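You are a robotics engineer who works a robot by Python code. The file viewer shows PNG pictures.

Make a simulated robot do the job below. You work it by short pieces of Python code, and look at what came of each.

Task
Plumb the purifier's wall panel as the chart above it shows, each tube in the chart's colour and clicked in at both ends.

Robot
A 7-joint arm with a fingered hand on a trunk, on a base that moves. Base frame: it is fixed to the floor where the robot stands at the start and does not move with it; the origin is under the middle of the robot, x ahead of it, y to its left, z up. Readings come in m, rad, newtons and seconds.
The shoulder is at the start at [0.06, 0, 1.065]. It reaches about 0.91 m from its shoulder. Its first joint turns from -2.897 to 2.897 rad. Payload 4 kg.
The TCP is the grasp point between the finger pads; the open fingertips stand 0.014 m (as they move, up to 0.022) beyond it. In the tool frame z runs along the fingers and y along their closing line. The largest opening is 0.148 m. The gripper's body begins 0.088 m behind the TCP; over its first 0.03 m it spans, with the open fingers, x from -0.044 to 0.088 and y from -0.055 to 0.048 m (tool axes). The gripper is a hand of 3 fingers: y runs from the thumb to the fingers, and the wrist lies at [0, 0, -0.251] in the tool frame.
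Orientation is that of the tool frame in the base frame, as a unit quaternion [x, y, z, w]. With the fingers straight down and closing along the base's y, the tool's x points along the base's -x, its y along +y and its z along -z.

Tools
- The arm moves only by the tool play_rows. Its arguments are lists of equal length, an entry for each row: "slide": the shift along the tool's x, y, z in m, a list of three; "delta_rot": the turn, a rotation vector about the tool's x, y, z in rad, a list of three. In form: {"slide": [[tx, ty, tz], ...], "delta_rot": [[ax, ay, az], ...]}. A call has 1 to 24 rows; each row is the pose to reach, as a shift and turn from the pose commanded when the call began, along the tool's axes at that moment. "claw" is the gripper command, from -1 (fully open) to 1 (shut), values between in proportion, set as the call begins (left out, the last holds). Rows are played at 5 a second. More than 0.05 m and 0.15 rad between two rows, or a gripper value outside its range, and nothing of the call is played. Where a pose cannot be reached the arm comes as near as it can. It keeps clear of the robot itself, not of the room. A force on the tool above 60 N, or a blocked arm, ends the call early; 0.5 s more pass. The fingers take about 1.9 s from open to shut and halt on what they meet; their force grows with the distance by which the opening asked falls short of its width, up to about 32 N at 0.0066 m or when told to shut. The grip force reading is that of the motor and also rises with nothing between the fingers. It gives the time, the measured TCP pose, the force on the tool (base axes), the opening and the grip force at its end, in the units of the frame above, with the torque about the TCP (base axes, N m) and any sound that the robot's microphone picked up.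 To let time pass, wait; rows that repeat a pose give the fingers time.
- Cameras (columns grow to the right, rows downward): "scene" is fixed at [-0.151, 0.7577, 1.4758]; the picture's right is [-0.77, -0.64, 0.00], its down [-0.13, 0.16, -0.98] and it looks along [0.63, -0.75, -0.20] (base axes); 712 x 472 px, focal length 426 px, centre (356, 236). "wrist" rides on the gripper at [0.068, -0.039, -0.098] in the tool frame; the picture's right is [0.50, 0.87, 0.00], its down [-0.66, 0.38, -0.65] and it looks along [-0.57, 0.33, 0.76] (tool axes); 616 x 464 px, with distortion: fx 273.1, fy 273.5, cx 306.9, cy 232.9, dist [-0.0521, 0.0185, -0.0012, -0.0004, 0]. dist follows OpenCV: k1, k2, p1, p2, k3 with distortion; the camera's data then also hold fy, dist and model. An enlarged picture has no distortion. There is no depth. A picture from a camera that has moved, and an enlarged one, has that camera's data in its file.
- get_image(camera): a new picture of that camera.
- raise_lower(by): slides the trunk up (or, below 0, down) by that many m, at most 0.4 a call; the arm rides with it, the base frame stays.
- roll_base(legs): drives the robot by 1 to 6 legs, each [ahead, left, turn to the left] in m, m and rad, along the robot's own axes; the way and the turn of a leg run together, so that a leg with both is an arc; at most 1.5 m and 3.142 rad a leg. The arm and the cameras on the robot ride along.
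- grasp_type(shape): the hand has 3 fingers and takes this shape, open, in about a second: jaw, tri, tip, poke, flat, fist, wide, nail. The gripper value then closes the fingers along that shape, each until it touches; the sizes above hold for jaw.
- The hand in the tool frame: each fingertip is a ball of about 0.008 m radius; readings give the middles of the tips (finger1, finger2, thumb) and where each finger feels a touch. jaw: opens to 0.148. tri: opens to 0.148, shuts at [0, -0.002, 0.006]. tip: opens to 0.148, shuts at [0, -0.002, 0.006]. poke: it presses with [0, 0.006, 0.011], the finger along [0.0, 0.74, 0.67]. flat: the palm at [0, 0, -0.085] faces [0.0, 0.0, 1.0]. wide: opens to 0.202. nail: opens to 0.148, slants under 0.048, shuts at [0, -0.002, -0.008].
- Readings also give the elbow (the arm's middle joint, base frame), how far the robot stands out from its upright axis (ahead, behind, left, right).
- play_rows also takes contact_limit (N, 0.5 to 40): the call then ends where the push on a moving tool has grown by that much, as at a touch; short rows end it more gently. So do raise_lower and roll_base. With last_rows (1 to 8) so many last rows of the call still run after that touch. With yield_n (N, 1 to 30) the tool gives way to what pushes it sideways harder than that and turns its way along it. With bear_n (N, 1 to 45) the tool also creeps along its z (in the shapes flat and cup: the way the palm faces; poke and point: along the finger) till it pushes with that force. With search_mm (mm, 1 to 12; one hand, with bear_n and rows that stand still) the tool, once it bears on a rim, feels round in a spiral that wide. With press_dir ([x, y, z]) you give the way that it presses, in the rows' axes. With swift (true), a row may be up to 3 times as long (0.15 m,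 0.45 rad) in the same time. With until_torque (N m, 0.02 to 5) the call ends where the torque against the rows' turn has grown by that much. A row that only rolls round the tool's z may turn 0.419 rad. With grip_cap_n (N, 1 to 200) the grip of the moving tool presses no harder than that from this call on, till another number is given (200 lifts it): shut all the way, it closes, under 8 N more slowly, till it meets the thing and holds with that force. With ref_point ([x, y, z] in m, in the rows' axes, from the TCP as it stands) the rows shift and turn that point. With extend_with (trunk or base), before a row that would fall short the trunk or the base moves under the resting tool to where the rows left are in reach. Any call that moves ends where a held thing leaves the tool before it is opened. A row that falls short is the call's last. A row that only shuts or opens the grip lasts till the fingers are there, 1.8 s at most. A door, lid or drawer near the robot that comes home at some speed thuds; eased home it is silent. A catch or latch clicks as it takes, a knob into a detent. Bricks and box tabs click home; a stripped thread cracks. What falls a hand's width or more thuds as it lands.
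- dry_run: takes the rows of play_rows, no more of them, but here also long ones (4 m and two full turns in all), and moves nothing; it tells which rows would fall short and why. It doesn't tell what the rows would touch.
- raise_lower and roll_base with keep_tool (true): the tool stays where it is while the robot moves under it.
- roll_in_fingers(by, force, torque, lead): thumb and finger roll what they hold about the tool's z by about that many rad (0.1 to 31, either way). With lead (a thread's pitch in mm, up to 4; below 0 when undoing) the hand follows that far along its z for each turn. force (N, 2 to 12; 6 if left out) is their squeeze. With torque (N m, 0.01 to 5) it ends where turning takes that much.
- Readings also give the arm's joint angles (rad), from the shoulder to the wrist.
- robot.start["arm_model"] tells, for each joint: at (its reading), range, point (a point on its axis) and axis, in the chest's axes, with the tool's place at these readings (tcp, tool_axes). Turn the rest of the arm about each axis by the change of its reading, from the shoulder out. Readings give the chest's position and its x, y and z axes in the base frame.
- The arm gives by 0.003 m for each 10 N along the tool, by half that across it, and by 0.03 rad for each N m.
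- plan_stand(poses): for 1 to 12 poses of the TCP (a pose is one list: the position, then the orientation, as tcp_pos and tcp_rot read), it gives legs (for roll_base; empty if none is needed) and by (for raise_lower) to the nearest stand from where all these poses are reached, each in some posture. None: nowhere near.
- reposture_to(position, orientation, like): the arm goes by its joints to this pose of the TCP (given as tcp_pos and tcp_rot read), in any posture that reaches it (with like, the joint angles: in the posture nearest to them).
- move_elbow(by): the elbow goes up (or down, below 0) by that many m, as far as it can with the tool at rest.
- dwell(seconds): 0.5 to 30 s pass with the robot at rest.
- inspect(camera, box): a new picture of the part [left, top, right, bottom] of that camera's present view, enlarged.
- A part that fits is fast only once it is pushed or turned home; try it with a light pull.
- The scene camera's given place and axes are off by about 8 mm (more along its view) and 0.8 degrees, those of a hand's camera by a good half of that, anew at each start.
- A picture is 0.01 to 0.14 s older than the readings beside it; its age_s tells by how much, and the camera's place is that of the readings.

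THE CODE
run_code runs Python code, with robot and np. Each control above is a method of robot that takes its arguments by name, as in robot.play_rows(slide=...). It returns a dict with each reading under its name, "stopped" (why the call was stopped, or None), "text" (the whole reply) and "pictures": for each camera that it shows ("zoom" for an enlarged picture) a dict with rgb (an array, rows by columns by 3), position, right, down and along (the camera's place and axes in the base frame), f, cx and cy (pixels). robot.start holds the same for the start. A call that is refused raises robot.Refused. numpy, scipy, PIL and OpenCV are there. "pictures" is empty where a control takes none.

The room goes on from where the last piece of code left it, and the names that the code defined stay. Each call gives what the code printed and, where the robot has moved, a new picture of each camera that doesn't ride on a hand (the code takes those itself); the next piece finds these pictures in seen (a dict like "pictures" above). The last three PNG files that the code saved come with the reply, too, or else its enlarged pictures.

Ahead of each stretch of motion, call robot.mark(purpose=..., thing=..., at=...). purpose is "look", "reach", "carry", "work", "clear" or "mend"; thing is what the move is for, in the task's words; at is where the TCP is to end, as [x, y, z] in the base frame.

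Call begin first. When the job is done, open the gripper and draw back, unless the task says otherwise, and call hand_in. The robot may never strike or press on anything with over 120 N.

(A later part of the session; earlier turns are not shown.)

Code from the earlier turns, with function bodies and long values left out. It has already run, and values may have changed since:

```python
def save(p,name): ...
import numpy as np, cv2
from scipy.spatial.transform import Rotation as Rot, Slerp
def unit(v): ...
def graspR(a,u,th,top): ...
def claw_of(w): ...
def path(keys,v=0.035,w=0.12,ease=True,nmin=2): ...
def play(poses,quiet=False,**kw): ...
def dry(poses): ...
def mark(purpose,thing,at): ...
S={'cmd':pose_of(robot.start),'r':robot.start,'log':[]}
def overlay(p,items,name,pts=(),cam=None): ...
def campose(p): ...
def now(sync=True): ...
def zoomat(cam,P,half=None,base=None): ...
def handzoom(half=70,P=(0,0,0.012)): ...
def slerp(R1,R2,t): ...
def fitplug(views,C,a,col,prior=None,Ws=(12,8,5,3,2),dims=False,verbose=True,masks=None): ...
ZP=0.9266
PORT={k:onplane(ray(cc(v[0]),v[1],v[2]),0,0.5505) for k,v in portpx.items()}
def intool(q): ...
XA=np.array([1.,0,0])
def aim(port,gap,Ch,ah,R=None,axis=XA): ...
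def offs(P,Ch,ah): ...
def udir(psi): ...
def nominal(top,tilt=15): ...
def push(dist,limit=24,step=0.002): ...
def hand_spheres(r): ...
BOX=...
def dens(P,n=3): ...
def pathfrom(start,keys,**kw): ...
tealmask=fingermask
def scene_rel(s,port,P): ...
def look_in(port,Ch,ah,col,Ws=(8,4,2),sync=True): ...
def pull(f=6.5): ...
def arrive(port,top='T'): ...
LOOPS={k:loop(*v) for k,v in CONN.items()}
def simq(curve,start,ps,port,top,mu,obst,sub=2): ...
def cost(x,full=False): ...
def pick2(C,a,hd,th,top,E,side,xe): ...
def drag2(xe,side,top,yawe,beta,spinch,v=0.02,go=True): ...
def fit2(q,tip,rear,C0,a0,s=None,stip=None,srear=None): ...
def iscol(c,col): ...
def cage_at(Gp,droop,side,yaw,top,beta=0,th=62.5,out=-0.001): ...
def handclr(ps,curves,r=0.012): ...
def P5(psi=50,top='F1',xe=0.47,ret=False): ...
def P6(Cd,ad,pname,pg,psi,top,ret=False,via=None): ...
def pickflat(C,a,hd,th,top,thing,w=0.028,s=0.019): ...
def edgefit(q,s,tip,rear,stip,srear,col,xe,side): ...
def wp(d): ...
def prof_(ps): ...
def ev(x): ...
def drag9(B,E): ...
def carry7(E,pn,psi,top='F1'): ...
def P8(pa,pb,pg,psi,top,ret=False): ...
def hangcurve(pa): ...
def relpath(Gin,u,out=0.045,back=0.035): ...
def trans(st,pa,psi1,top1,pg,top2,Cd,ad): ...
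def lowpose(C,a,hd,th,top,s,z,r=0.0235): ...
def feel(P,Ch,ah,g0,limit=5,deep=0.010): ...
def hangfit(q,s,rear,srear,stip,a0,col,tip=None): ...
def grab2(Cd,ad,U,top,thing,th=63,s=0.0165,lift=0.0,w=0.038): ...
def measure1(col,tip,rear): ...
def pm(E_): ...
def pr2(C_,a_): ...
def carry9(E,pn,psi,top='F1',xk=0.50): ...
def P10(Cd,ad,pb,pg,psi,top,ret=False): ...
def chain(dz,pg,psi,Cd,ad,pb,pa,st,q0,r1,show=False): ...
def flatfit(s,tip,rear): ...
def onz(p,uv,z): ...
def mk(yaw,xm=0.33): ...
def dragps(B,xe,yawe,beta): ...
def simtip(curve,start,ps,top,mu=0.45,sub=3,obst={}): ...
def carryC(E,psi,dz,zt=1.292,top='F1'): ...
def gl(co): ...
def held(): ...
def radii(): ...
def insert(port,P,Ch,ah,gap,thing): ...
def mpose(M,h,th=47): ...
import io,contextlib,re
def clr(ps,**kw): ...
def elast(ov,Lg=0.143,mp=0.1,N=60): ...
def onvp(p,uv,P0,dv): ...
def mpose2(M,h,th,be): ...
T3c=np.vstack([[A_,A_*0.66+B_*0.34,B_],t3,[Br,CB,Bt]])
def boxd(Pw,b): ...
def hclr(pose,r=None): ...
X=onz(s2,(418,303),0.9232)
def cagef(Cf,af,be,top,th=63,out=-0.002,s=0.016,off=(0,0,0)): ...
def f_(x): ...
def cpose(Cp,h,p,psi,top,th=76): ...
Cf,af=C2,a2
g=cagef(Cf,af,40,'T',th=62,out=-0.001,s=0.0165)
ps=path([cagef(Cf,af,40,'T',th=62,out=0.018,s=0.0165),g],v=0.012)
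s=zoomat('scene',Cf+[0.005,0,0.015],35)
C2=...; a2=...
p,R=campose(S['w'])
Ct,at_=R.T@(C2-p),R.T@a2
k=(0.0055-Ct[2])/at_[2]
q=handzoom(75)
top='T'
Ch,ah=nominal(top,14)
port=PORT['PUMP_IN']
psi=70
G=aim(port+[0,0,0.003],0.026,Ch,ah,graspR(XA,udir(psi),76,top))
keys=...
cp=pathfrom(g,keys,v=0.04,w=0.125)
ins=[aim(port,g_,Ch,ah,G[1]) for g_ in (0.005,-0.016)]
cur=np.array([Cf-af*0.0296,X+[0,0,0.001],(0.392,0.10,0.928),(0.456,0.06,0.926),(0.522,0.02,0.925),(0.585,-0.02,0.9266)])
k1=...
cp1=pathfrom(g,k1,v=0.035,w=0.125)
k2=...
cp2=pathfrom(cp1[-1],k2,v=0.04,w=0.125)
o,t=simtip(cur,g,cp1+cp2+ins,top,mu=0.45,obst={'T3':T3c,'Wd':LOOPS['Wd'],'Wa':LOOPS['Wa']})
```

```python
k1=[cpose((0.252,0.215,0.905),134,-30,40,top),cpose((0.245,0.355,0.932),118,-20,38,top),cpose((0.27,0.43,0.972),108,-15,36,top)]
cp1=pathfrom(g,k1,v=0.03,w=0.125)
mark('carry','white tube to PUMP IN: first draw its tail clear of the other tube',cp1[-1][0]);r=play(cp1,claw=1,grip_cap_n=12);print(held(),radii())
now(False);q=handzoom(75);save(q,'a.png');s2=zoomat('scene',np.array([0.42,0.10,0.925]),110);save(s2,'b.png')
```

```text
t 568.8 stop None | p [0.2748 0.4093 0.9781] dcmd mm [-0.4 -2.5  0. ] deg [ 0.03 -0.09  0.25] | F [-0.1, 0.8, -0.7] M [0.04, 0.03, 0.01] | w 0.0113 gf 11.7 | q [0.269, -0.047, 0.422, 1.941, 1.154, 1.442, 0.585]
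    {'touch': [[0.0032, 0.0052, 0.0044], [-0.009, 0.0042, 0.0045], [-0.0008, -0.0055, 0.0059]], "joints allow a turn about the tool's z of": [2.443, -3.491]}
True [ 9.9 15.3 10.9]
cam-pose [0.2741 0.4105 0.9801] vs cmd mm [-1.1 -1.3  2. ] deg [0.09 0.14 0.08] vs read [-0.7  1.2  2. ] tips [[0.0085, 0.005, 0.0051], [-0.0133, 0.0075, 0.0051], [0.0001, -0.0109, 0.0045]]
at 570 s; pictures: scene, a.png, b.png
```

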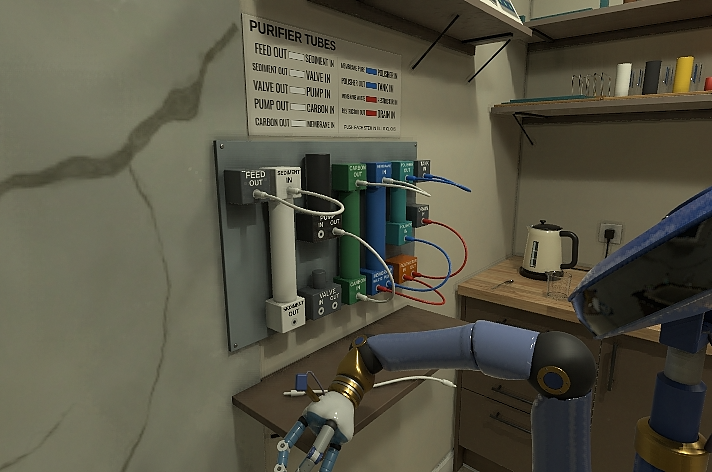

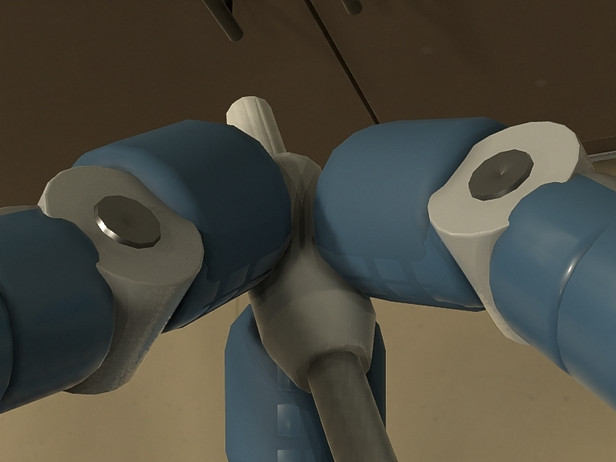

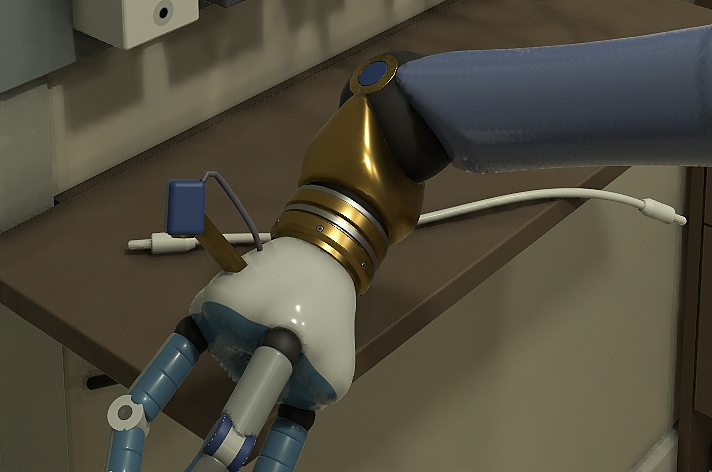

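```python
A_=onz(s2,(130,245),ZP);print('T3 A tip',A_,[np.round(onz(s2,uv,z_),3) for uv,z_ in (((240,240),0.925),((420,220),0.93),((585,197),0.9235))])
k2=[cpose((0.30,0.415,1.04),100,-14,36,top),cpose((0.375,0.34,1.135),86,-12,38,top)]
cp2=path(k2,v=0.035,w=0.125);d=clr(cp2,r=0.013,show=0.06)
o,t=simtip(cur,g,cp1+cp2,top,mu=0.45,obst={'Wd':LOOPS['Wd']});print(np.round(o[len(cp1)-1:],3))
if d['err']<0.002 and min(d.get(k,99) for k in ('Wa','Wd','shelf','blocks'))>15 and o[len(cp1):,4].max()<o[len(cp1)-1,4]+0.004:
    mark('carry','white tube to PUMP IN',cp2[-1][0]);r=play(cp2,claw=1,grip_cap_n=12);print(held(),radii())
    s2=zoomat('scene',np.array([0.42,0.08,0.935]),100);save(s2,'b.png');s3=zoomat('scene',np.array([0.47,0.10,0.935]),40);save(s3,'c.png')
```

```text
T3 A tip [0.5316 0.2121 0.9266] [array([0.48 , 0.157, 0.925]), array([0.394, 0.062, 0.93 ]), array([ 0.327, -0.05 ,  0.924])]
n 8 q end [ 0.4  -0.01  0.29  1.45  1.16  1.51  1.03] err 0.0000 lim 0.50@j6 |q6|min 1.44 dq 0.08 | Wa 57@7 cam
[[0.27  0.43  0.972 0.468 0.063 0.924 0.197]
 [0.277 0.426 0.986 0.469 0.061 0.923 0.199]
 [0.291 0.416 1.014 0.472 0.055 0.922 0.195]
 [0.307 0.404 1.04  0.474 0.049 0.922 0.191]
 [0.323 0.39  1.065 0.476 0.043 0.921 0.187]
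 [0.34  0.374 1.089 0.478 0.038 0.921 0.184]
 [0.357 0.358 1.112 0.479 0.035 0.921 0.18 ]
 [0.369 0.346 1.127 0.48  0.033 0.921 0.175]
 [0.375 0.34  1.135 0.48  0.032 0.921 0.172]]
t 572.5 stop None | p [0.3712 0.3187 1.139 ] dcmd mm [-1.7 -2.2 -1.1] deg [-0.06 -0.41  0.3 ] | F [-0.4, -0.2, -0.6] M [0.01, 0.02, 0.01] | w 0.011 gf 11.7 | q [0.382, -0.021, 0.269, 1.457, 1.166, 1.518, 1.018]
    {'touch': [[0.003, 0.0047, 0.0048], [-0.0089, 0.0046, 0.0043], [-0.0009, -0.0066, 0.0059]], "joints allow a turn about the tool's z of": [1.92, -4.014]}
True [ 9.3 13.4 10.9]
at 574 s; pictures: scene, b.png, c.png
```

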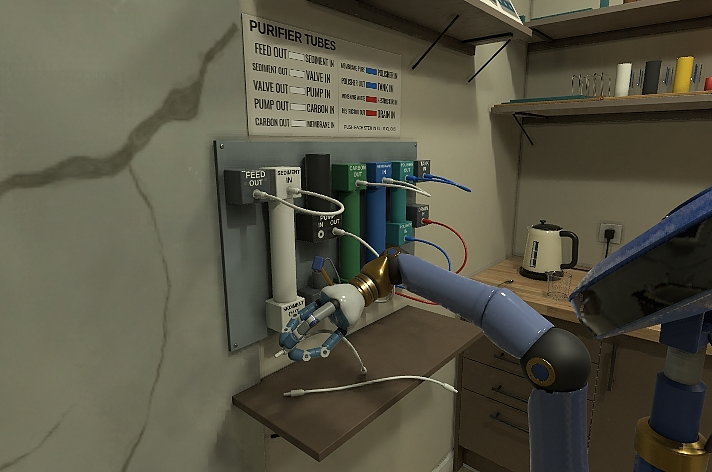

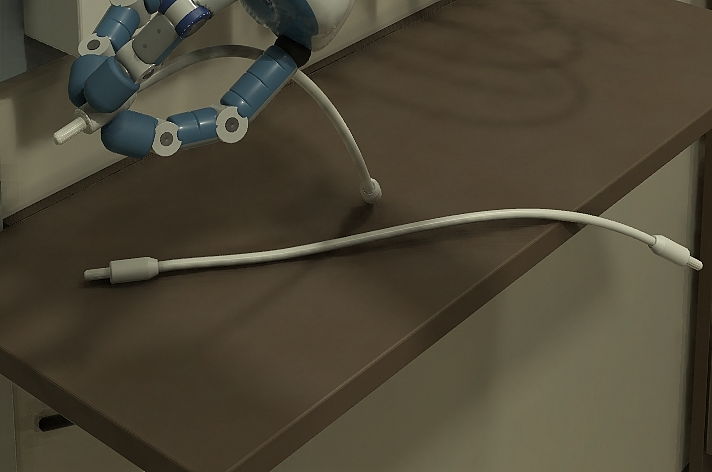

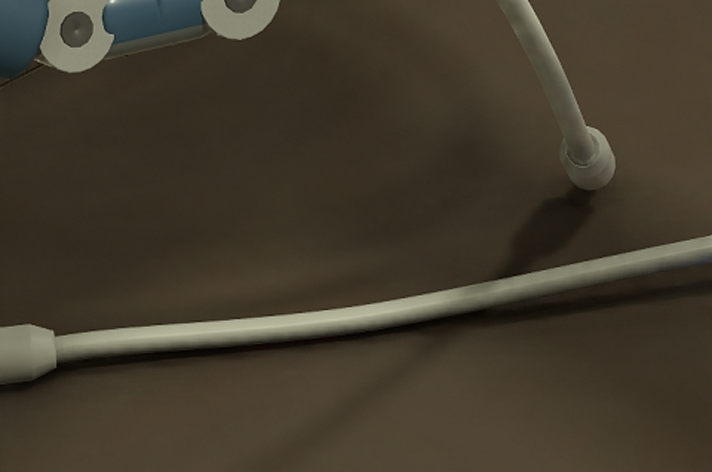

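```python
import copy
print('tail tip',onz(s2,(374,203),0.921))
A_,B_=onz(s2,(86,275),ZP),onz(s2,(158,265),ZP);print('T3 A',A_,B_,np.linalg.norm(A_-B_))
X3=onz(s2,(575,217),0.9235);print('crossing (guess)',X3,onz(s2,(560,226),0.92),onz(s2,(600,222),0.9235))
t3=np.array([onz(s2,uv,z_) for uv,z_ in (((220,261),0.924),((290,253),0.924),((350,240),0.927),((420,225),0.933),((490,215),0.936),((550,215),0.932))]);print(np.round(t3,3))
T3c=np.vstack([[A_,B_],t3,[[0.342,-0.055,0.924]]])
t0=t
def simfrom(t0,start,ps,top,obst,sub=2):
    t=copy.deepcopy(t0);Ch,ah=nominal(top,14);al=[start]+ps;out=[];ob={k:dens(v) for k,v in obst.items()}
    for a_,b_ in zip(al[:-1],al[1:]):
        dm={k:9 for k in ob}
        for k in np.arange(1,sub+1)/sub:
            p=a_[0]*(1-k)+b_[0]*k;R=slerp(a_[1],b_[1],k);t.step(p+R@(Ch-ah*0.03),-R@ah,it=1);cv=dens(t.curve())
            for o in ob: dm[o]=min(dm[o],float(np.linalg.norm(cv[:,None]-ob[o][None],axis=2).min()))
        out.append(np.r_[p+R@Ch,t.P[-1],list(dm.values())])
    return np.array(out),t
st=S['cmd'];cands=[]
for psi in (62,70):
  for h2,p2,z2 in ((55,-12,1.235),(45,-15,1.24),(60,-20,1.22)):
    for p3,z3 in ((-10,1.285),(-14,1.275)):
        G=aim(port+[0,0,0.014],0.026,Ch,ah,graspR(XA,udir(psi),76,top))
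        keys=[cpose((0.45,0.27,1.18),72,-12,42,top),cpose((0.505,0.15,z2),h2,p2,52,top),cpose((0.512,0.09,z3),25,p3,psi,top),cpose((0.507,0.067,z3+0.008),2,p3*0.5,psi,top),G]
        cp3=path(keys,v=0.035,w=0.12);f=io.StringIO()
        with contextlib.redirect_stdout(f): d=clr(cp3,r=0.013,show=0.08)
        o,_=simfrom(t0,st,cp3,top,{'T3':T3c,'Wd':LOOPS['Wd']})
        print(psi,h2,p2,z2,p3,z3,len(cp3),d,'tube: T3',round(o[:,6].min(),3),'Wd',round(o[:,7].min(),3),'tip end',np.round(o[-1,3:6],3));cands.append((cp3,o,psi))
```

```text
tail tip [0.4522 0.0229 0.921 ]
T3 A [0.5297 0.2141 0.9266] [0.5033 0.1772 0.9266] 0.04537809463997758
crossing (guess) [ 0.3345 -0.0479  0.9235] [ 0.3392 -0.0369  0.92  ] [ 0.3183 -0.0535  0.9235]
[[ 0.479  0.145  0.924]
 [ 0.451  0.11   0.924]
 [ 0.428  0.076  0.927]
 [ 0.399  0.04   0.933]
 [ 0.368  0.005  0.936]
 [ 0.341 -0.027  0.932]]
62 55 -12 1.235 -10 1.285 17 {'blocks': 37.0, 'feed': 72.0, 'W0': 59.0, 'Wa': 6.0, 'Wd': 35.0, 'err': 0.0001} tube: T3 0.014 Wd 0.034 tip end [0.331 0.067 0.941]
62 55 -12 1.235 -14 1.275 17 {'blocks': 36.0, 'feed': 77.0, 'W0': 59.0, 'Wa': 5.0, 'Wd': 35.0, 'err': 0.0} tube: T3 0.015 Wd 0.033 tip end [0.331 0.067 0.941]
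62 45 -15 1.24 -10 1.285 16 {'blocks': 39.0, 'feed': 72.0, 'Wa': -0.0, 'Wd': 35.0, 'err': 0.0001} tube: T3 0.01 Wd 0.044 tip end [0.331 0.067 0.941]
62 45 -15 1.24 -14 1.275 16 {'blocks': 39.0, 'feed': 77.0, 'Wa': 0.0, 'Wd': 35.0, 'err': 0.0} tube: T3 0.01 Wd 0.044 tip end [0.331 0.067 0.941]
62 60 -20 1.22 -10 1.285 17 {'blocks': 34.0, 'feed': 72.0, 'W0': 45.0, 'Wa': 7.0, 'Wd': 35.0, 'err': 0.0} tube: T3 0.017 Wd 0.029 tip end [0.331 0.067 0.941]
62 60 -20 1.22 -14 1.275 17 {'blocks': 33.0, 'feed': 77.0, 'W0': 45.0, 'Wa': 6.0, 'Wd': 35.0, 'err': 0.0001} tube: T3 0.016 Wd 0.029 tip end [0.331 0.067 0.941]
70 55 -12 1.235 -10 1.285 17 {'blocks': 37.0, 'feed': 74.0, 'W0': 60.0, 'Wa': 5.0, 'Wd': 34.0, 'err': 0.0001} tube: T3 0.015 Wd 0.034 tip end [0.331 0.067 0.941]
70 55 -12 1.235 -14 1.275 17 {'blocks': 37.0, 'feed': 78.0, 'W0': 59.0, 'Wa': 5.0, 'Wd': 34.0, 'err': 0.0001} tube: T3 0.015 Wd 0.033 tip end [0.331 0.067 0.941]
70 45 -15 1.24 -10 1.285 16 {'blocks': 39.0, 'feed': 74.0, 'Wa': -0.0, 'Wd': 34.0, 'err': 0.0} tube: T3 0.009 Wd 0.045 tip end [0.331 0.067 0.941]
70 45 -15 1.24 -14 1.275 16 {'blocks': 39.0, 'feed': 78.0, 'Wa': -1.0, 'Wd': 34.0, 'err': 0.0001} tube: T3 0.009 Wd 0.044 tip end [0.331 0.067 0.941]
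70 60 -20 1.22 -10 1.285 17 {'blocks': 34.0, 'feed': 74.0, 'W0': 46.0, 'Wa': 6.0, 'Wd': 34.0, 'err': 0.0} tube: T3 0.018 Wd 0.029 tip end [0.331 0.067 0.941]
70 60 -20 1.22 -14 1.275 18 {'blocks': 34.0, 'feed': 77.0, 'W0': 45.0, 'Wa': 6.0, 'Wd': 34.0, 'err': 0.0001} tube: T3 0.016 Wd 0.028 tip end [0.331 0.067 0.941]
at 574 s; pictures: none, as the robot has not moved
```

```python
import time
CV={k:dens(LOOPS[k]) for k in ('Wa','W0','Wd')};H13,R13,L13=hand_spheres(0.013)
def fastclr(ps):
    o={k:9 for k in list(CV)+['blocks','feed']}
    al=[]
    for a_,b_ in zip(ps[:-1],ps[1:]): al+=[a_,((a_[0]+b_[0])/2,slerp(a_[1],b_[1],0.5))]
    for p,R in al+[ps[-1]]:
        Pw=p+H13@R.T
        for k,c_ in CV.items(): o[k]=min(o[k],float((np.linalg.norm(Pw[:,None]-c_[None],axis=2).min(1)-R13).min()-0.0035))
        for k in ('blocks','feed'): o[k]=min(o[k],float((boxd(Pw,BOX[k])-R13).min()))
    return o
psi=68;G=aim(port+[0,0,0.012],0.026,Ch,ah,graspR(XA,udir(psi),76,top))
def build(x):
    keys=[cpose((x[0],x[1],x[2]),x[3],x[4],x[5],top),cpose((x[6],x[7],x[8]),x[9],x[10],x[11],top),cpose((x[12],x[13],x[14]),x[15],x[16],x[17],top),cpose((0.507,0.065,x[18]),3,x[19],psi,top),G]
    return path(keys,v=0.035,w=0.12)
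x0=np.array([0.46,0.25,1.16,75,-12,42, 0.51,0.13,1.20,60,-15,55, 0.515,0.085,1.28,35,-12,65, 1.29,-5.])
sg=np.array([.015,.02,.015,6,5,12, .008,.015,.015,6,5,12, .005,.012,.008,6,4,10, .005,2])
def val(x):
    ps=build(x);c_=fastclr(ps);m=min(c_.values())
    if m<0.008: return m-0.02,c_,None,ps
    o,_=simfrom(t0,st,ps,top,{'T3':T3c,'Wd':LOOPS['Wd']},sub=1);return min(m,o[:,6].min()-0.008,o[:,7].min()-0.012)-0.0002*len(ps),c_,o,ps
rg=np.random.default_rng(1);bx_=x0;bv=val(x0);t_=time.time();n_=0
while time.time()-t_<45:
    x=bx_+sg*rg.normal(size=len(x0))*(rg.random(len(x0))<0.4);v=val(x);n_+=1
    if v[0]>bv[0]: bx_,bv=x,v
print(n_,np.round(bx_,3),bv[0],{k:round(v*1e3) for k,v in bv[1].items()});cp3=bv[3]
o,_=simfrom(t0,st,cp3,top,{'T3':T3c,'Wd':LOOPS['Wd']},sub=3);print(np.round(o,3))
ins=[aim(port,g_,Ch,ah,G[1]) for g_ in (0.005,-0.016)];clr(cp3+ins,r=0.013,show=0.06)
```

```text
66 [  0.432   0.295   1.151  65.092  -5.69   17.66    0.516   0.157   1.237  49.366   2.729  62.195   0.509   0.09    1.288  26.162 -19.105  52.031   1.297  -8.212] 0.019290734062520784 {'Wa': 24, 'W0': 84, 'Wd': 35, 'blocks': 34, 'feed': 69}
[[0.381 0.335 1.137 0.48  0.03  0.921 0.04  0.169]
 [0.395 0.323 1.142 0.481 0.027 0.921 0.041 0.163]
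 [0.411 0.308 1.149 0.482 0.024 0.92  0.041 0.156]
 [0.431 0.285 1.16  0.482 0.023 0.92  0.043 0.145]
 [0.452 0.259 1.174 0.483 0.021 0.92  0.046 0.129]
 [0.468 0.235 1.188 0.483 0.02  0.92  0.051 0.113]
 [0.48  0.215 1.2   0.483 0.02  0.92  0.055 0.098]
 [0.492 0.193 1.214 0.483 0.019 0.92  0.06  0.082]
 [0.504 0.167 1.232 0.483 0.019 0.921 0.065 0.067]
 [0.512 0.14  1.25  0.482 0.018 0.922 0.07  0.053]
 [0.513 0.123 1.263 0.397 0.009 0.932 0.02  0.042]
 [0.512 0.11  1.273 0.353 0.007 0.954 0.013 0.04 ]
 [0.51  0.097 1.282 0.335 0.009 0.97  0.035 0.042]
 [0.509 0.085 1.289 0.324 0.018 0.979 0.054 0.051]
 [0.508 0.077 1.292 0.318 0.031 0.979 0.068 0.061]
 [0.508 0.071 1.293 0.318 0.045 0.973 0.074 0.065]
 [0.508 0.068 1.289 0.322 0.057 0.961 0.075 0.06 ]
 [0.508 0.067 1.283 0.327 0.064 0.948 0.071 0.056]
 [0.509 0.067 1.279 0.331 0.067 0.939 0.069 0.054]]
n 21 q end [ 0.36 -0.07  0.31  1.33 -0.42  0.43  2.37] err 0.0001 lim 0.52@j6 |q6|min 0.42 dq 0.21 | panel 60@20 T, blocks 3@20 T, Wa 24@13 T, Wd 23@20 F1
at 574 s; pictures: none, as the robot has not moved
```

```python
from scipy.optimize import minimize
def cant(p,Lg=0.135,mp=0.17,N=20):
    ds=0.351/N;EI=Lg**3;t0_=np.radians(-p)
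    def sh(v):
        th=np.r_[t0_,v];tm=(th[1:]+th[:-1])/2;x=0.0296*np.cos(t0_)+np.r_[0,np.cumsum(ds*np.cos(tm))];z=0.0296*np.sin(t0_)+np.r_[0,np.cumsum(ds*np.sin(tm))];return th,x,z
    def en(v):
        th,x,z=sh(v);return 1e3*(0.5*EI*np.sum(np.diff(th)**2)/ds+ds*np.sum(z[1:]+z[:-1])/2+mp*(z[-1]+0.017*np.sin(th[-1])))
    th,x,z=sh(minimize(en,np.linspace(t0_,-1.4,N+1)[1:]).x);return np.c_[np.r_[x,x[-1]+0.0455*np.cos(th[-1])],np.r_[z,z[-1]+0.0455*np.sin(th[-1])]]
for Lg,mp in ((0.135,0.17),(0.13,0.2),(0.125,0.16)): print(Lg,mp,cant(0,Lg,mp)[-1])
PG=np.arange(-50,21,10);CT=np.array([cant(p,0.13,0.18) for p in PG]);print(np.round(CT[:,-1],3))
corrz=-0.3435/CT[5,-1,1];corrx=0.166/CT[5,-1,0];print(corrx,corrz);CT=CT*[corrx,corrz]
def freehang(pose):
    p,R=pose;Cw_=p+R@Ch;aw=R@ah;pt=np.degrees(np.arcsin(aw[2]));f=np.clip((pt+50)/10,0,6.999);i_=int(f);c_=CT[i_]*(1-f+i_)+CT[i_+1]*(f-i_)
    return Cw_-c_[:,:1]*unit([aw[0],aw[1],0])+c_[:,1:]*np.array([0,0,1.])
sT3=lambda P_:(P_[0]-0.342)*0.802-(P_[1]+0.04)*0.598
def val(x,show=False):
    ps=build(x);c_=fastclr(ps);mt_=9;mw=9;crossed=False
    for pose in ps:
        cv=freehang(pose);tp=cv[-1];s_=sT3(tp);m=max(tp[2]-0.942,(0.88-tp[2])*0.5,s_-0.008 if not crossed else -s_-0.02)
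        if s_<0 and tp[2]>0.93: crossed=True
        mt_=min(mt_,m);w_=float(np.linalg.norm(cv[:,None]-CV['Wd'][None],axis=2).min())-0.004 if tp[2]>0.86 else 9;mw=min(mw,w_)
        if show: print(np.round(pose[0]+pose[1]@Ch,3),'tip',np.round(tp,3),'s',round(s_,3),'m',round(m,3),'Wd',round(w_,3))
    c_['tip']=mt_;c_['tubeWd']=mw;v=np.array(list(c_.values()));return -np.log(np.exp(-v/0.003).sum())*0.003-0.00015*len(ps),c_,ps
x0=np.array([0.47,0.27,1.16,78,-8,50, 0.515,0.165,1.22,70,-5,75, 0.515,0.135,1.32,55,-8,75, 1.305,-5.])
bx_=x0;bv=val(x0);t_=time.time();n_=0
while time.time()-t_<60:
    x=bx_+sg*rg.normal(size=len(x0))*(rg.random(len(x0))<0.3)*rg.choice([0.4,1]);v=val(x);n_+=1
    if v[0]>bv[0] and max(x[6],x[12])<0.53: bx_,bv=x,v
print(n_,np.round(bx_,3),bv[0],{k:round(v*1e3) for k,v in bv[1].items()});cp3=val(bx_,True)[2]
clr(cp3+ins,r=0.013,show=0.06)
```

```text
0.135 0.17 [ 0.1445 -0.3521]
0.13 0.2 [ 0.1321 -0.3564]
0.125 0.16 [ 0.1312 -0.357 ]
[[ 0.163 -0.28 ]
 [ 0.161 -0.296]
 [ 0.157 -0.311]
 [ 0.151 -0.326]
 [ 0.144 -0.341]
 [ 0.135 -0.355]
 [ 0.125 -0.369]
 [ 0.113 -0.381]]
1.2275454599069617 0.9665441352025252
2046 [  0.488   0.239   1.15   72.443 -19.722  62.067   0.51    0.155   1.209  60.815 -12.443  58.623   0.518   0.139   1.315  50.697  -4.771  86.13    1.297   0.028] 0.013002701430284183 {'Wa': 23, 'W0': 39, 'Wd': 21, 'blocks': 27, 'feed': 44, 'tip': 18, 'tubeWd': 22}
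[0.388 0.328 1.137] tip [0.371 0.149 0.812] s -0.09 m 0.034 Wd 9
[0.414 0.304 1.141] tip [0.388 0.124 0.819] s -0.062 m 0.031 Wd 9
[0.44  0.279 1.146] tip [0.402 0.1   0.826] s -0.036 m 0.027 Wd 9
[0.463 0.253 1.154] tip [0.414 0.076 0.835] s -0.012 m 0.023 Wd 9
[0.485 0.226 1.164] tip [0.424 0.053 0.845] s 0.01 m 0.018 Wd 9
[0.499 0.197 1.18 ] tip [0.427 0.03  0.858] s 0.026 m 0.018 Wd 9
[0.506 0.172 1.204] tip [0.423 0.012 0.879] s 0.033 m 0.025 Wd 0.068
[0.511 0.154 1.234] tip [0.418 0.003 0.906] s 0.035 m 0.027 Wd 0.044
[0.514 0.147 1.262] tip [0.414 0.003 0.931] s 0.032 m 0.024 Wd 0.029
[0.516 0.141 1.285] tip [0.408 0.005 0.951] s 0.026 m 0.018 Wd 0.022
[0.516 0.132 1.3  ] tip [0.397 0.01  0.963] s 0.014 m 0.021 Wd 0.022
[0.516 0.121 1.307] tip [0.385 0.015 0.967] s 0.001 m 0.025 Wd 0.028
[0.515 0.111 1.308] tip [0.374 0.021 0.966] s -0.011 m 0.024 Wd 0.036
[0.514 0.101 1.306] tip [0.364 0.028 0.963] s -0.023 m 0.021 Wd 0.044
[0.512 0.092 1.304] tip [0.356 0.036 0.96 ] s -0.034 m 0.018 Wd 0.053
[0.511 0.082 1.3  ] tip [0.35  0.044 0.956] s -0.044 m 0.024 Wd 0.059
[0.509 0.073 1.294] tip [0.345 0.054 0.95 ] s -0.054 m 0.034 Wd 0.06
[0.508 0.068 1.286] tip [0.343 0.061 0.943] s -0.06 m 0.04 Wd 0.055
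[0.509 0.067 1.279] tip [0.343 0.067 0.935] s -0.064 m 0.044 Wd 0.052
n 21 q end [ 1.02 -0.11  0.88  1.33 -0.18  0.41  2.2 ] err 0.0000 lim 0.51@j6 |q6|min 0.40 dq 0.29 | panel 60@20 T, blocks 3@20 T, feed 44@10 F1, W0 39@7 wrist, Wa 23@12 T, Wd 21@6 body
at 574 s; pictures: none, as the robot has not moved
```

```python
x=bx_;keys=[cpose((x[0],x[1],x[2]),x[3],x[4],x[5],top),cpose((x[6],x[7],x[8]),x[9],x[10],x[11],top),cpose((x[12],x[13],x[14]),x[15],x[16],x[17],top),cpose((0.507,0.065,x[18]),3,x[19],psi,top),G]
cp3=path(keys,v=0.027,w=0.105);print(len(cp3),fastclr(cp3))
assert len(cp3)<=24
mark('carry','white tube to PUMP IN',G[0]);r=play(cp3,claw=1,grip_cap_n=12);print(held(),radii())
q,s,P=arrive(port)
s2=zoomat('scene',np.array([0.42,0.08,0.935]),100);save(s2,'c.png')
```

```text
23 {'Wa': 0.02263507242113924, 'W0': 0.03897408677401948, 'Wd': 0.021250037600515786, 'blocks': 0.026994052042151027, 'feed': 0.04451634938836903}
t 579.1 stop None | p [0.4867 0.0673 1.2811] dcmd mm [-2.  -1.1  2.1] deg [ 0.14 -0.52  0.49] | F [-0.1, 0.1, -0.4] M [0.03, -0.07, -0.01] | w 0.0106 gf 11.8 | q [0.909, -0.243, 0.632, 1.407, 0.197, 0.442, 1.906]
    {'touch': [[0.0032, 0.0009, 0.005], [-0.0096, 0.0042, 0.0048], [-0.0006, -0.0044, 0.0059]], "joints allow a turn about the tool's z of": [1.571, -5.411]}
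True [ 9.3 15.2  9.8]
cam-pose [0.4873 0.0671 1.2822] vs cmd mm [-1.4 -1.3  3.2] deg [-0.08 -0.3   0.44] vs read [ 0.6 -0.2  1.1] tips [[0.0083, 0.0042, 0.0051], [-0.0129, 0.008, 0.0065], [0.0003, -0.0098, 0.0045]]
port [0.5485 0.0671 1.2701] R [9.45   3.6267] n [72, 72] res 0.41
   vs table mm [-2.  -0.1  3.5]
at 581 s; pictures: scene, a.png, b.png, c.png
```

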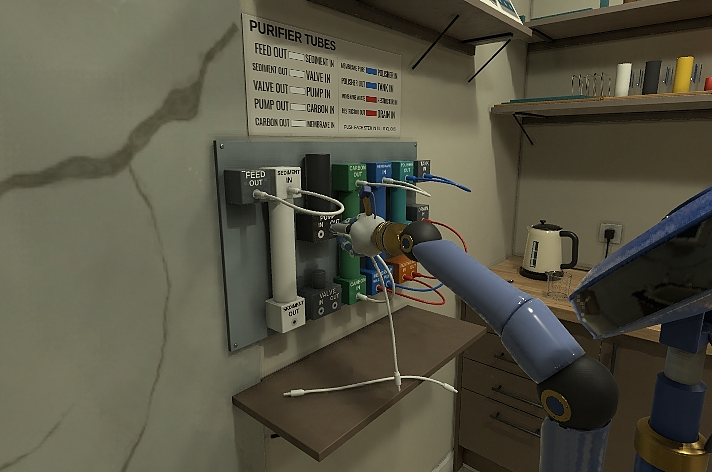

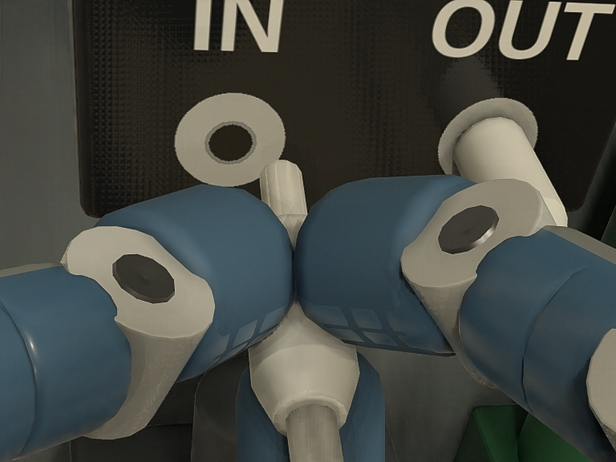

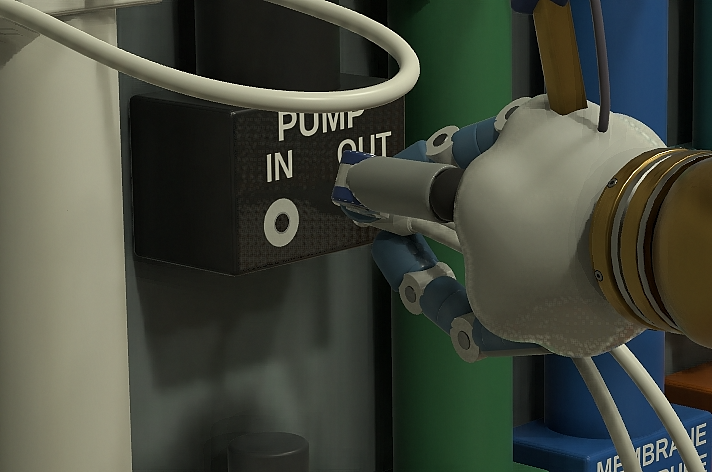

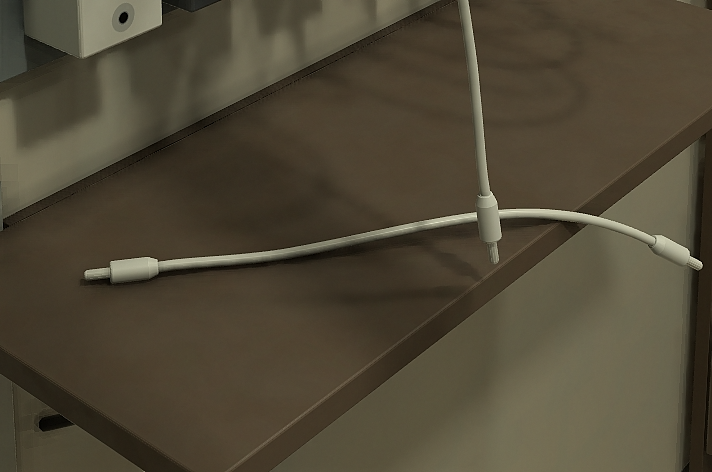

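```python
P,Ch,ah,gap=measure1('white',(281,175),(312,415))
q,s=S['q'];overlay(intool(scene_rel(s,port,P)),[(Ch,ah)],'b.png');print(gap)
k=(0.005-Ch[2])/ah[2];print('plug at fingertip plane',np.round((Ch+ah*k)[:2]*1e3,1))
ins=[aim(P,g_,Ch,ah) for g_ in (0.016,0.005,-0.016)];clr(ins,r=0.013,show=0.05)
```

```text
pts res [ 0.1  0.   0.1 -0.   0.2 -0.  -0.2  0.2 -0.4]
   tilt from z 12.2 toward az -64 | s [17.1 18.4 15.8] dist [11.9 11.7 11.6] tip [-0.0002 -0.005   0.0379]
C [-0.0014 -0.0023  0.0213] a [ 0.1167 -0.1984  0.9731] n [59] med res [0.31]
   tilt from z 13.3 toward az -60 | s [15.9 17.8 14.6] dist [12.1 11.9 11.3] tip [ 0.0004 -0.0054  0.0367]
   outline vs points: tip mm [ 0.7 -0.4 -1.1] deg 1.6
tip-port mm [-23.8  -3.4  11.1] axis deg (left,up) [-4.3  5.1]
0.023838187461202365
plug at fingertip plane [-3.3  1.2]
n 3 q end [ 0.87 -0.04  0.73  1.2  -0.01  0.57  1.96] err 0.0001 lim 1.04@j7 |q6|min 0.57 dq 0.17 | blocks 7@2 T, Wa 37@1 palm, Wd 27@2 F1
at 581 s; pictures: a.png, b.png
```

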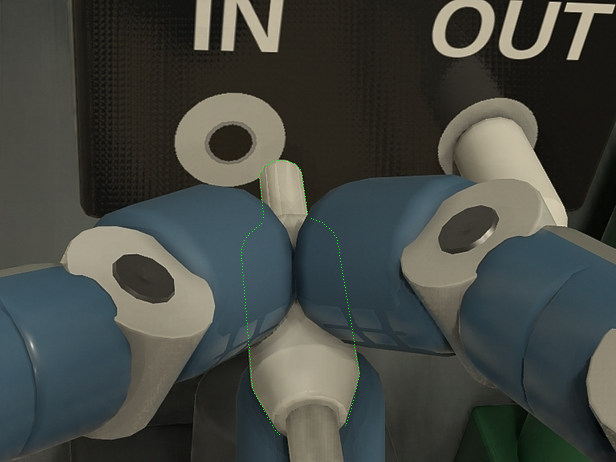

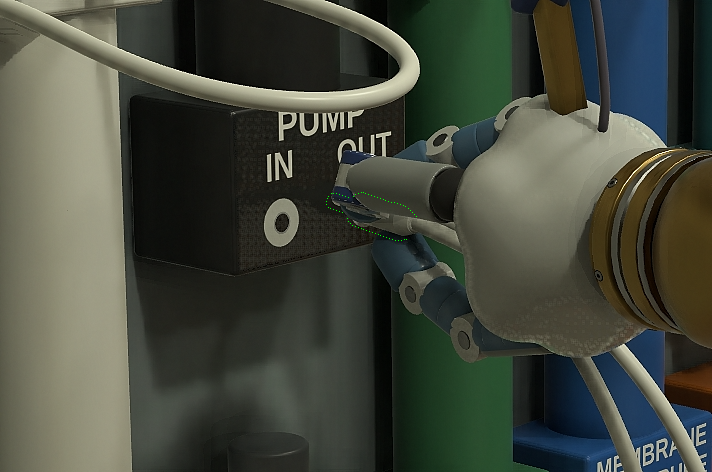

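```python
d_=unit(P-q['position']);print(d_)
sz=zoomat('scene',port-[0.035,0,-0.005],16)
ims=[]
for t_ in (0,0.0025):
    overlay(intool(scene_rel(sz,port,P+d_*t_)),[(Ch,ah)],'a.png' if t_==0 else 'b.png')
save(sz,'c.png')
```

```text
[ 0.8201 -0.1502 -0.5522]
at 585 s; pictures: a.png, b.png, c.png
```

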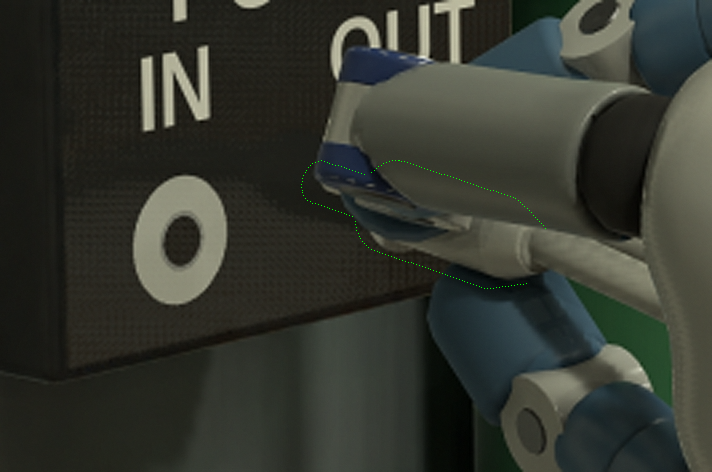

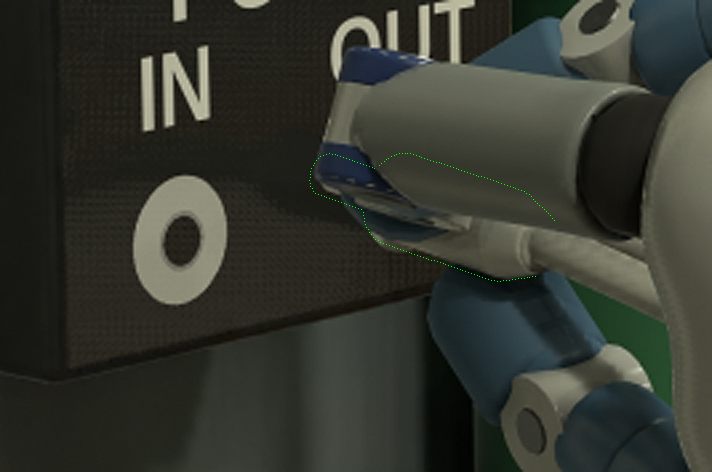

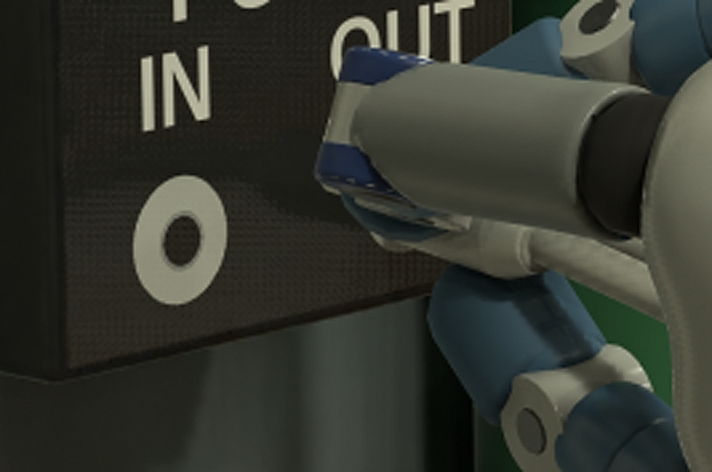

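```python
def insert(port,P,Ch,ah,gap,thing):
    mark('work',thing,aim(P,-0.016,Ch,ah)[0])
    r=feel(P+[0,0,-0.0003],Ch,ah,gap,deep=0.0085);F=np.array(r['force'])
    if not held(): print('LOST');return False
    now();d=offs(P,Ch,ah);print('   radii',radii())
    if d[0]<0.0035:
        print('NOT IN THE HOLE');look_in(port,Ch,ah,None);return False
    dist=0.016-d[0]+0.0075;p,R=S['cmd'];n=int(np.ceil(dist/0.002));lat=np.array([0,F[1],F[2]])*0.00022
    r=play([(p+XA*dist*k+lat*min(1,3*k)+np.array([0,0,-0.0009])*k,R) for k in np.linspace(1/n,1,n)],contact_limit=22,claw=1,grip_cap_n=21)
    ok='snap' in str(r.get('heard'))
    if not held(): print('LOST');return False
    if not ok and not r['stopped'] and np.hypot(*r['force'][1:])<4.5:
        r=push(0.004,limit=10);ok='snap' in str(r.get('heard'))
    if ok: r=pull(5.5)
    look_in(port,Ch,ah,None,sync=False);print('SNAP' if ok else 'NO SNAP');return ok
P=P+d_*0.003;S['P']=P;gap=-offs(P,Ch,ah)[0]
ok=insert(port,P,Ch,ah,gap,'press the white stem into PUMP IN')
s2=zoomat('scene',np.array([0.42,0.08,0.935]),100);save(s2,'c.png')
```

```text
tip-port mm [-26.3  -3.   12.7] axis deg (left,up) [-4.3  5.1]
t 588.1 stop None | p [0.5203 0.0673 1.2711] dcmd mm [-1.9  0.1 -1.4] deg [ 0.33 -0.37 -0.12] | F [-3.5, -0.3, -1.4] M [0.01, 0.03, -0.02] | w 0.0102 gf 11.9 | q [0.878, -0.084, 0.705, 1.251, 0.072, 0.55, 1.92]
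    {'touch': [[0.0014, -0.0002, 0.0037], [-0.0095, 0.0069, 0.0041], [-0.0014, -0.0044, 0.0045]], "joints allow a turn about the tool's z of": [1.571, -4.887]}
cam-pose [0.5203 0.0696 1.2729] vs cmd mm [-1.9  2.4  0.4] deg [ 0.22 -0.35 -0.23] vs read [-0.   2.3  1.8] tips [[0.0072, -0.0005, 0.0028], [-0.0113, 0.011, 0.006], [-0.0002, -0.009, 0.0043]]
tip-port mm [6.6 2.3 0.3] axis deg (left,up) [-0.2  0.3]
   radii [ 7.2 15.8  9. ]
t 590.9 stop None | p [0.5302 0.0685 1.2713] dcmd mm [-7.  -1.  -0.4] deg [ 0.02 -0.15  0.  ] | F [-18.2, 0.3, -1.0] M [-0.03, -0.06, 0.04] | w 0.011 gf 21.2 | q [0.873, -0.033, 0.757, 1.213, -0.054, 0.552, 2.007]
    {'touch': [None, [-0.0049, 0.0109, 0.0024], None], "joints allow a turn about the tool's z of": [0.873, -4.887]}
t 591.6 stop None | p [0.5344 0.0693 1.2725] dcmd mm [-6.8 -0.2  0.8] deg [-0.07 -0.13 -0.07] | F [-18.9, 1.6, -2.3] M [0.06, -0.03, 0.01] | w 0.0111 gf 21.3 | q [0.866, -0.019, 0.766, 1.201, -0.087, 0.553, 2.026]
    {'touch': [None, [-0.0035, 0.0116, 0.002], None], "joints allow a turn about the tool's z of": [0.873, -5.061]}
cam-pose [0.5341 0.0701 1.2738] vs cmd mm [-7.1  0.6  2.2] deg [ 0.01 -0.18 -0.07] vs read [-0.3  0.8  1.3] tips [[0.0061, -0.0034, 0.0007], [-0.004, 0.0157, 0.003], [-0.0002, -0.0072, 0.0029]]
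tip-port mm [20.4  2.7  1.4] axis deg (left,up) [-0.3  0.5]
NO SNAP
at 592 s; pictures: scene, a.png, b.png, c.png
```

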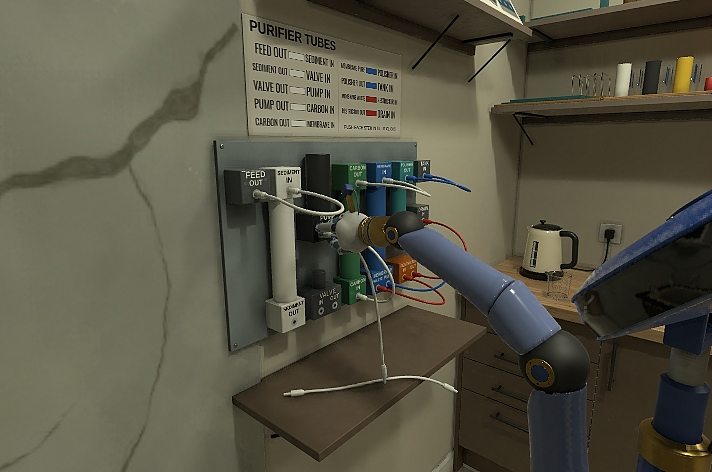

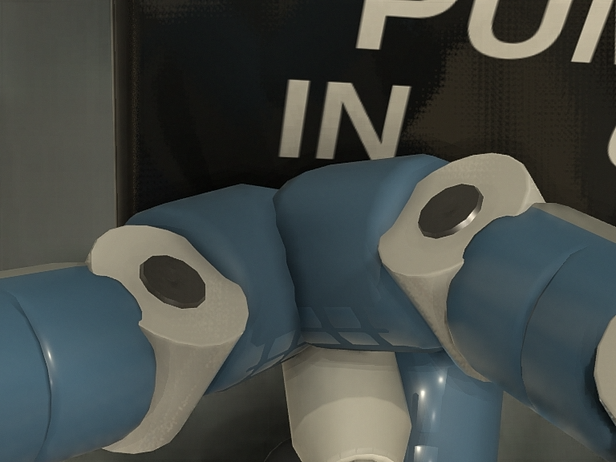

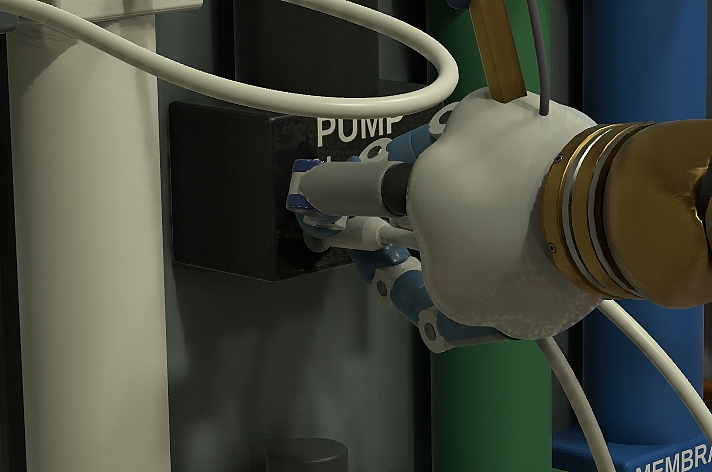

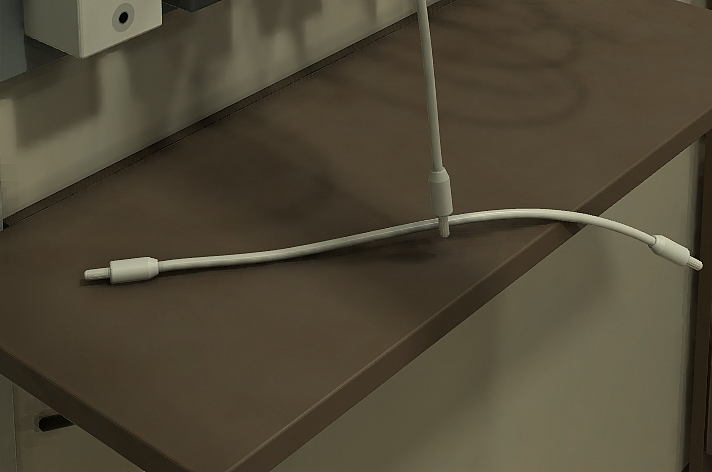

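```python
print(S['r']['text'])
sz=zoomat('scene',port-[0.02,0,0],13);save(sz,'a.png')
overlay(sz,[(port-XA*0.0,XA),(port-XA*0.0159,XA)],'b.png')
now(False);q=handzoom(90,(0,0,0.0));save(q,'c.png')
```

```text
time: 591.6
tcp_pos: [0.5344, 0.0693, 1.2725]
tcp_rot: [0.738, -0.193, 0.643, -0.068]
force: [-18.9, 1.6, -2.3]
moment: [0.06, -0.03, 0.01]
grip_width: 0.0111
grasp_force: 21.3
shape: jaw
fingertips: [[0.0061, -0.0034, 0.0007], [-0.004, 0.0157, 0.003], [-0.0002, -0.0072, 0.0029]]
touch: [-, [-0.0035, 0.0116, 0.002], -]
joint angles: [0.866, -0.019, 0.766, 1.201, -0.087, 0.553, 2.026]
elbow: [0.0055, 0.1321, 1.1589]
joints allow a turn about the tool's z of: [0.873, -5.061]
trunk travel left (down, up): [-0.255, 0.335]
robot x, y, heading: [-0.0818, 0.1313, -0.001]
stands out: [0.635, 0.335, 0.321, 0.3]
chest position: [-0.0883, 0.131, 0.8211]
chest axes: [[1.0, -0.0015, 0.0023], [0.0015, 1.0, -0.0002], [-0.0023, 0.0002, 1.0]]
cam-pose [0.5341 0.0701 1.2738] vs cmd mm [-7.1  0.6  2.2] deg [ 0.01 -0.18 -0.07] vs read [-0.3  0.8  1.3] tips [[0.0061, -0.0034, 0.0007], [-0.004, 0.0157, 0.003], [-0.0002, -0.0072, 0.0029]]
at 592 s; pictures: a.png, b.png, c.png
```

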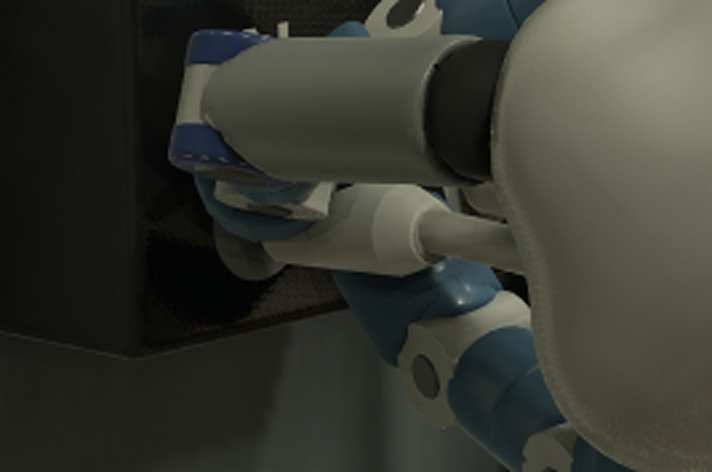

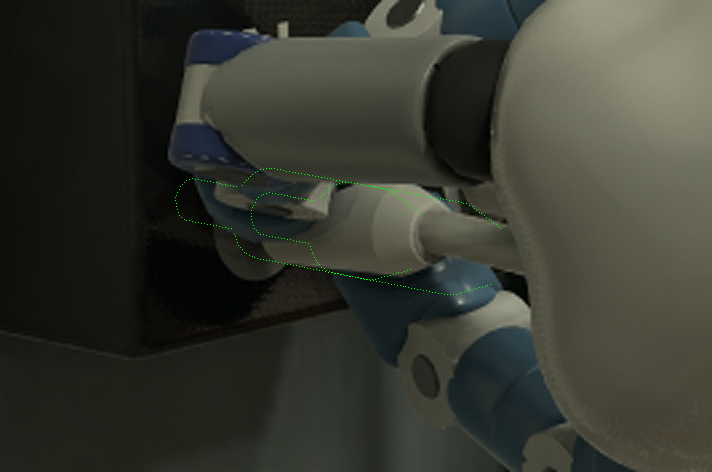

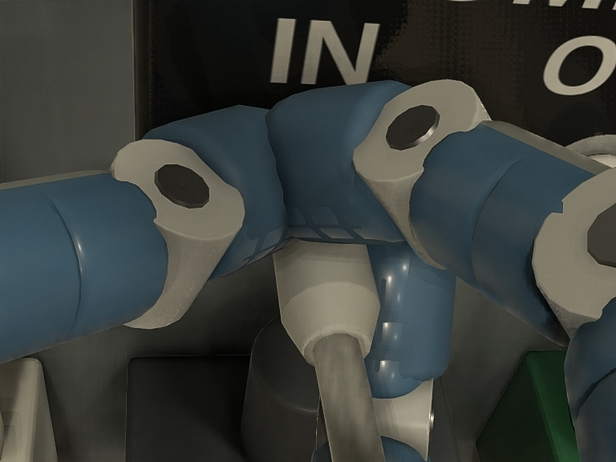

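```python
Chn,ahn=nominal('T',14);Chn=Chn+ahn*0.0015
G2=aim(P,-0.0092,Chn,ahn,graspR(XA,udir(68),76,'T'));p,R=S['cmd'];print(G2[0]-p,np.degrees(Rot.from_matrix(G2[1]@R.T).magnitude()))
ps=[(p-XA*0.005,R),(p-XA*0.006,R),(p-XA*0.006,R)]+[((p-XA*0.006)*(1-k)+G2[0]*k,slerp(R,G2[1],k)) for k in (0.3,0.7,1,1)]
d=clr(ps[2:],r=0.023,show=0.04)
mark('mend','grip the collar anew at PUMP IN',G2[0]);r=play(ps,claw=claw_of(0.032),grip_cap_n=200)
now();q=handzoom(75,(0,0,0.015));sz=zoomat('scene',port-[0.02,0,0],16);save(q,'a.png');save(sz,'b.png')
```

```text
[-0.0183 -0.0018 -0.0028] 6.352699419190682
n 5 q end [ 0.91 -0.11  0.77  1.34 -0.19  0.41  2.2 ] err 0.0000 lim 0.80@j7 |q6|min 0.41 dq 0.06 | blocks -3@0 T, Wa 29@3 cam, Wd 22@3 F1
t 593.4 stop None | p [0.524  0.0659 1.2655] dcmd mm [ 1.1 -1.9 -3.4] deg [-0.27  0.26  0.15] | F [0.1, -0.2, -0.2] M [0.0, 0.0, -0.03] | w 0.0317 gf 0.0 | q [0.916, -0.12, 0.763, 1.351, -0.152, 0.412, 2.168]
    {"joints allow a turn about the tool's z of": [1.571, -5.411]}
cam-pose [0.5237 0.0664 1.2662] vs cmd mm [ 0.8 -1.4 -2.7] deg [-0.21  0.28  0.1 ] vs read [-0.3  0.5  0.7] tips [[0.0217, 0.0123, 0.0055], [-0.0209, 0.0116, 0.0065], [0.0004, -0.0236, 0.0058]]
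at 595 s; pictures: scene, a.png, b.png
```

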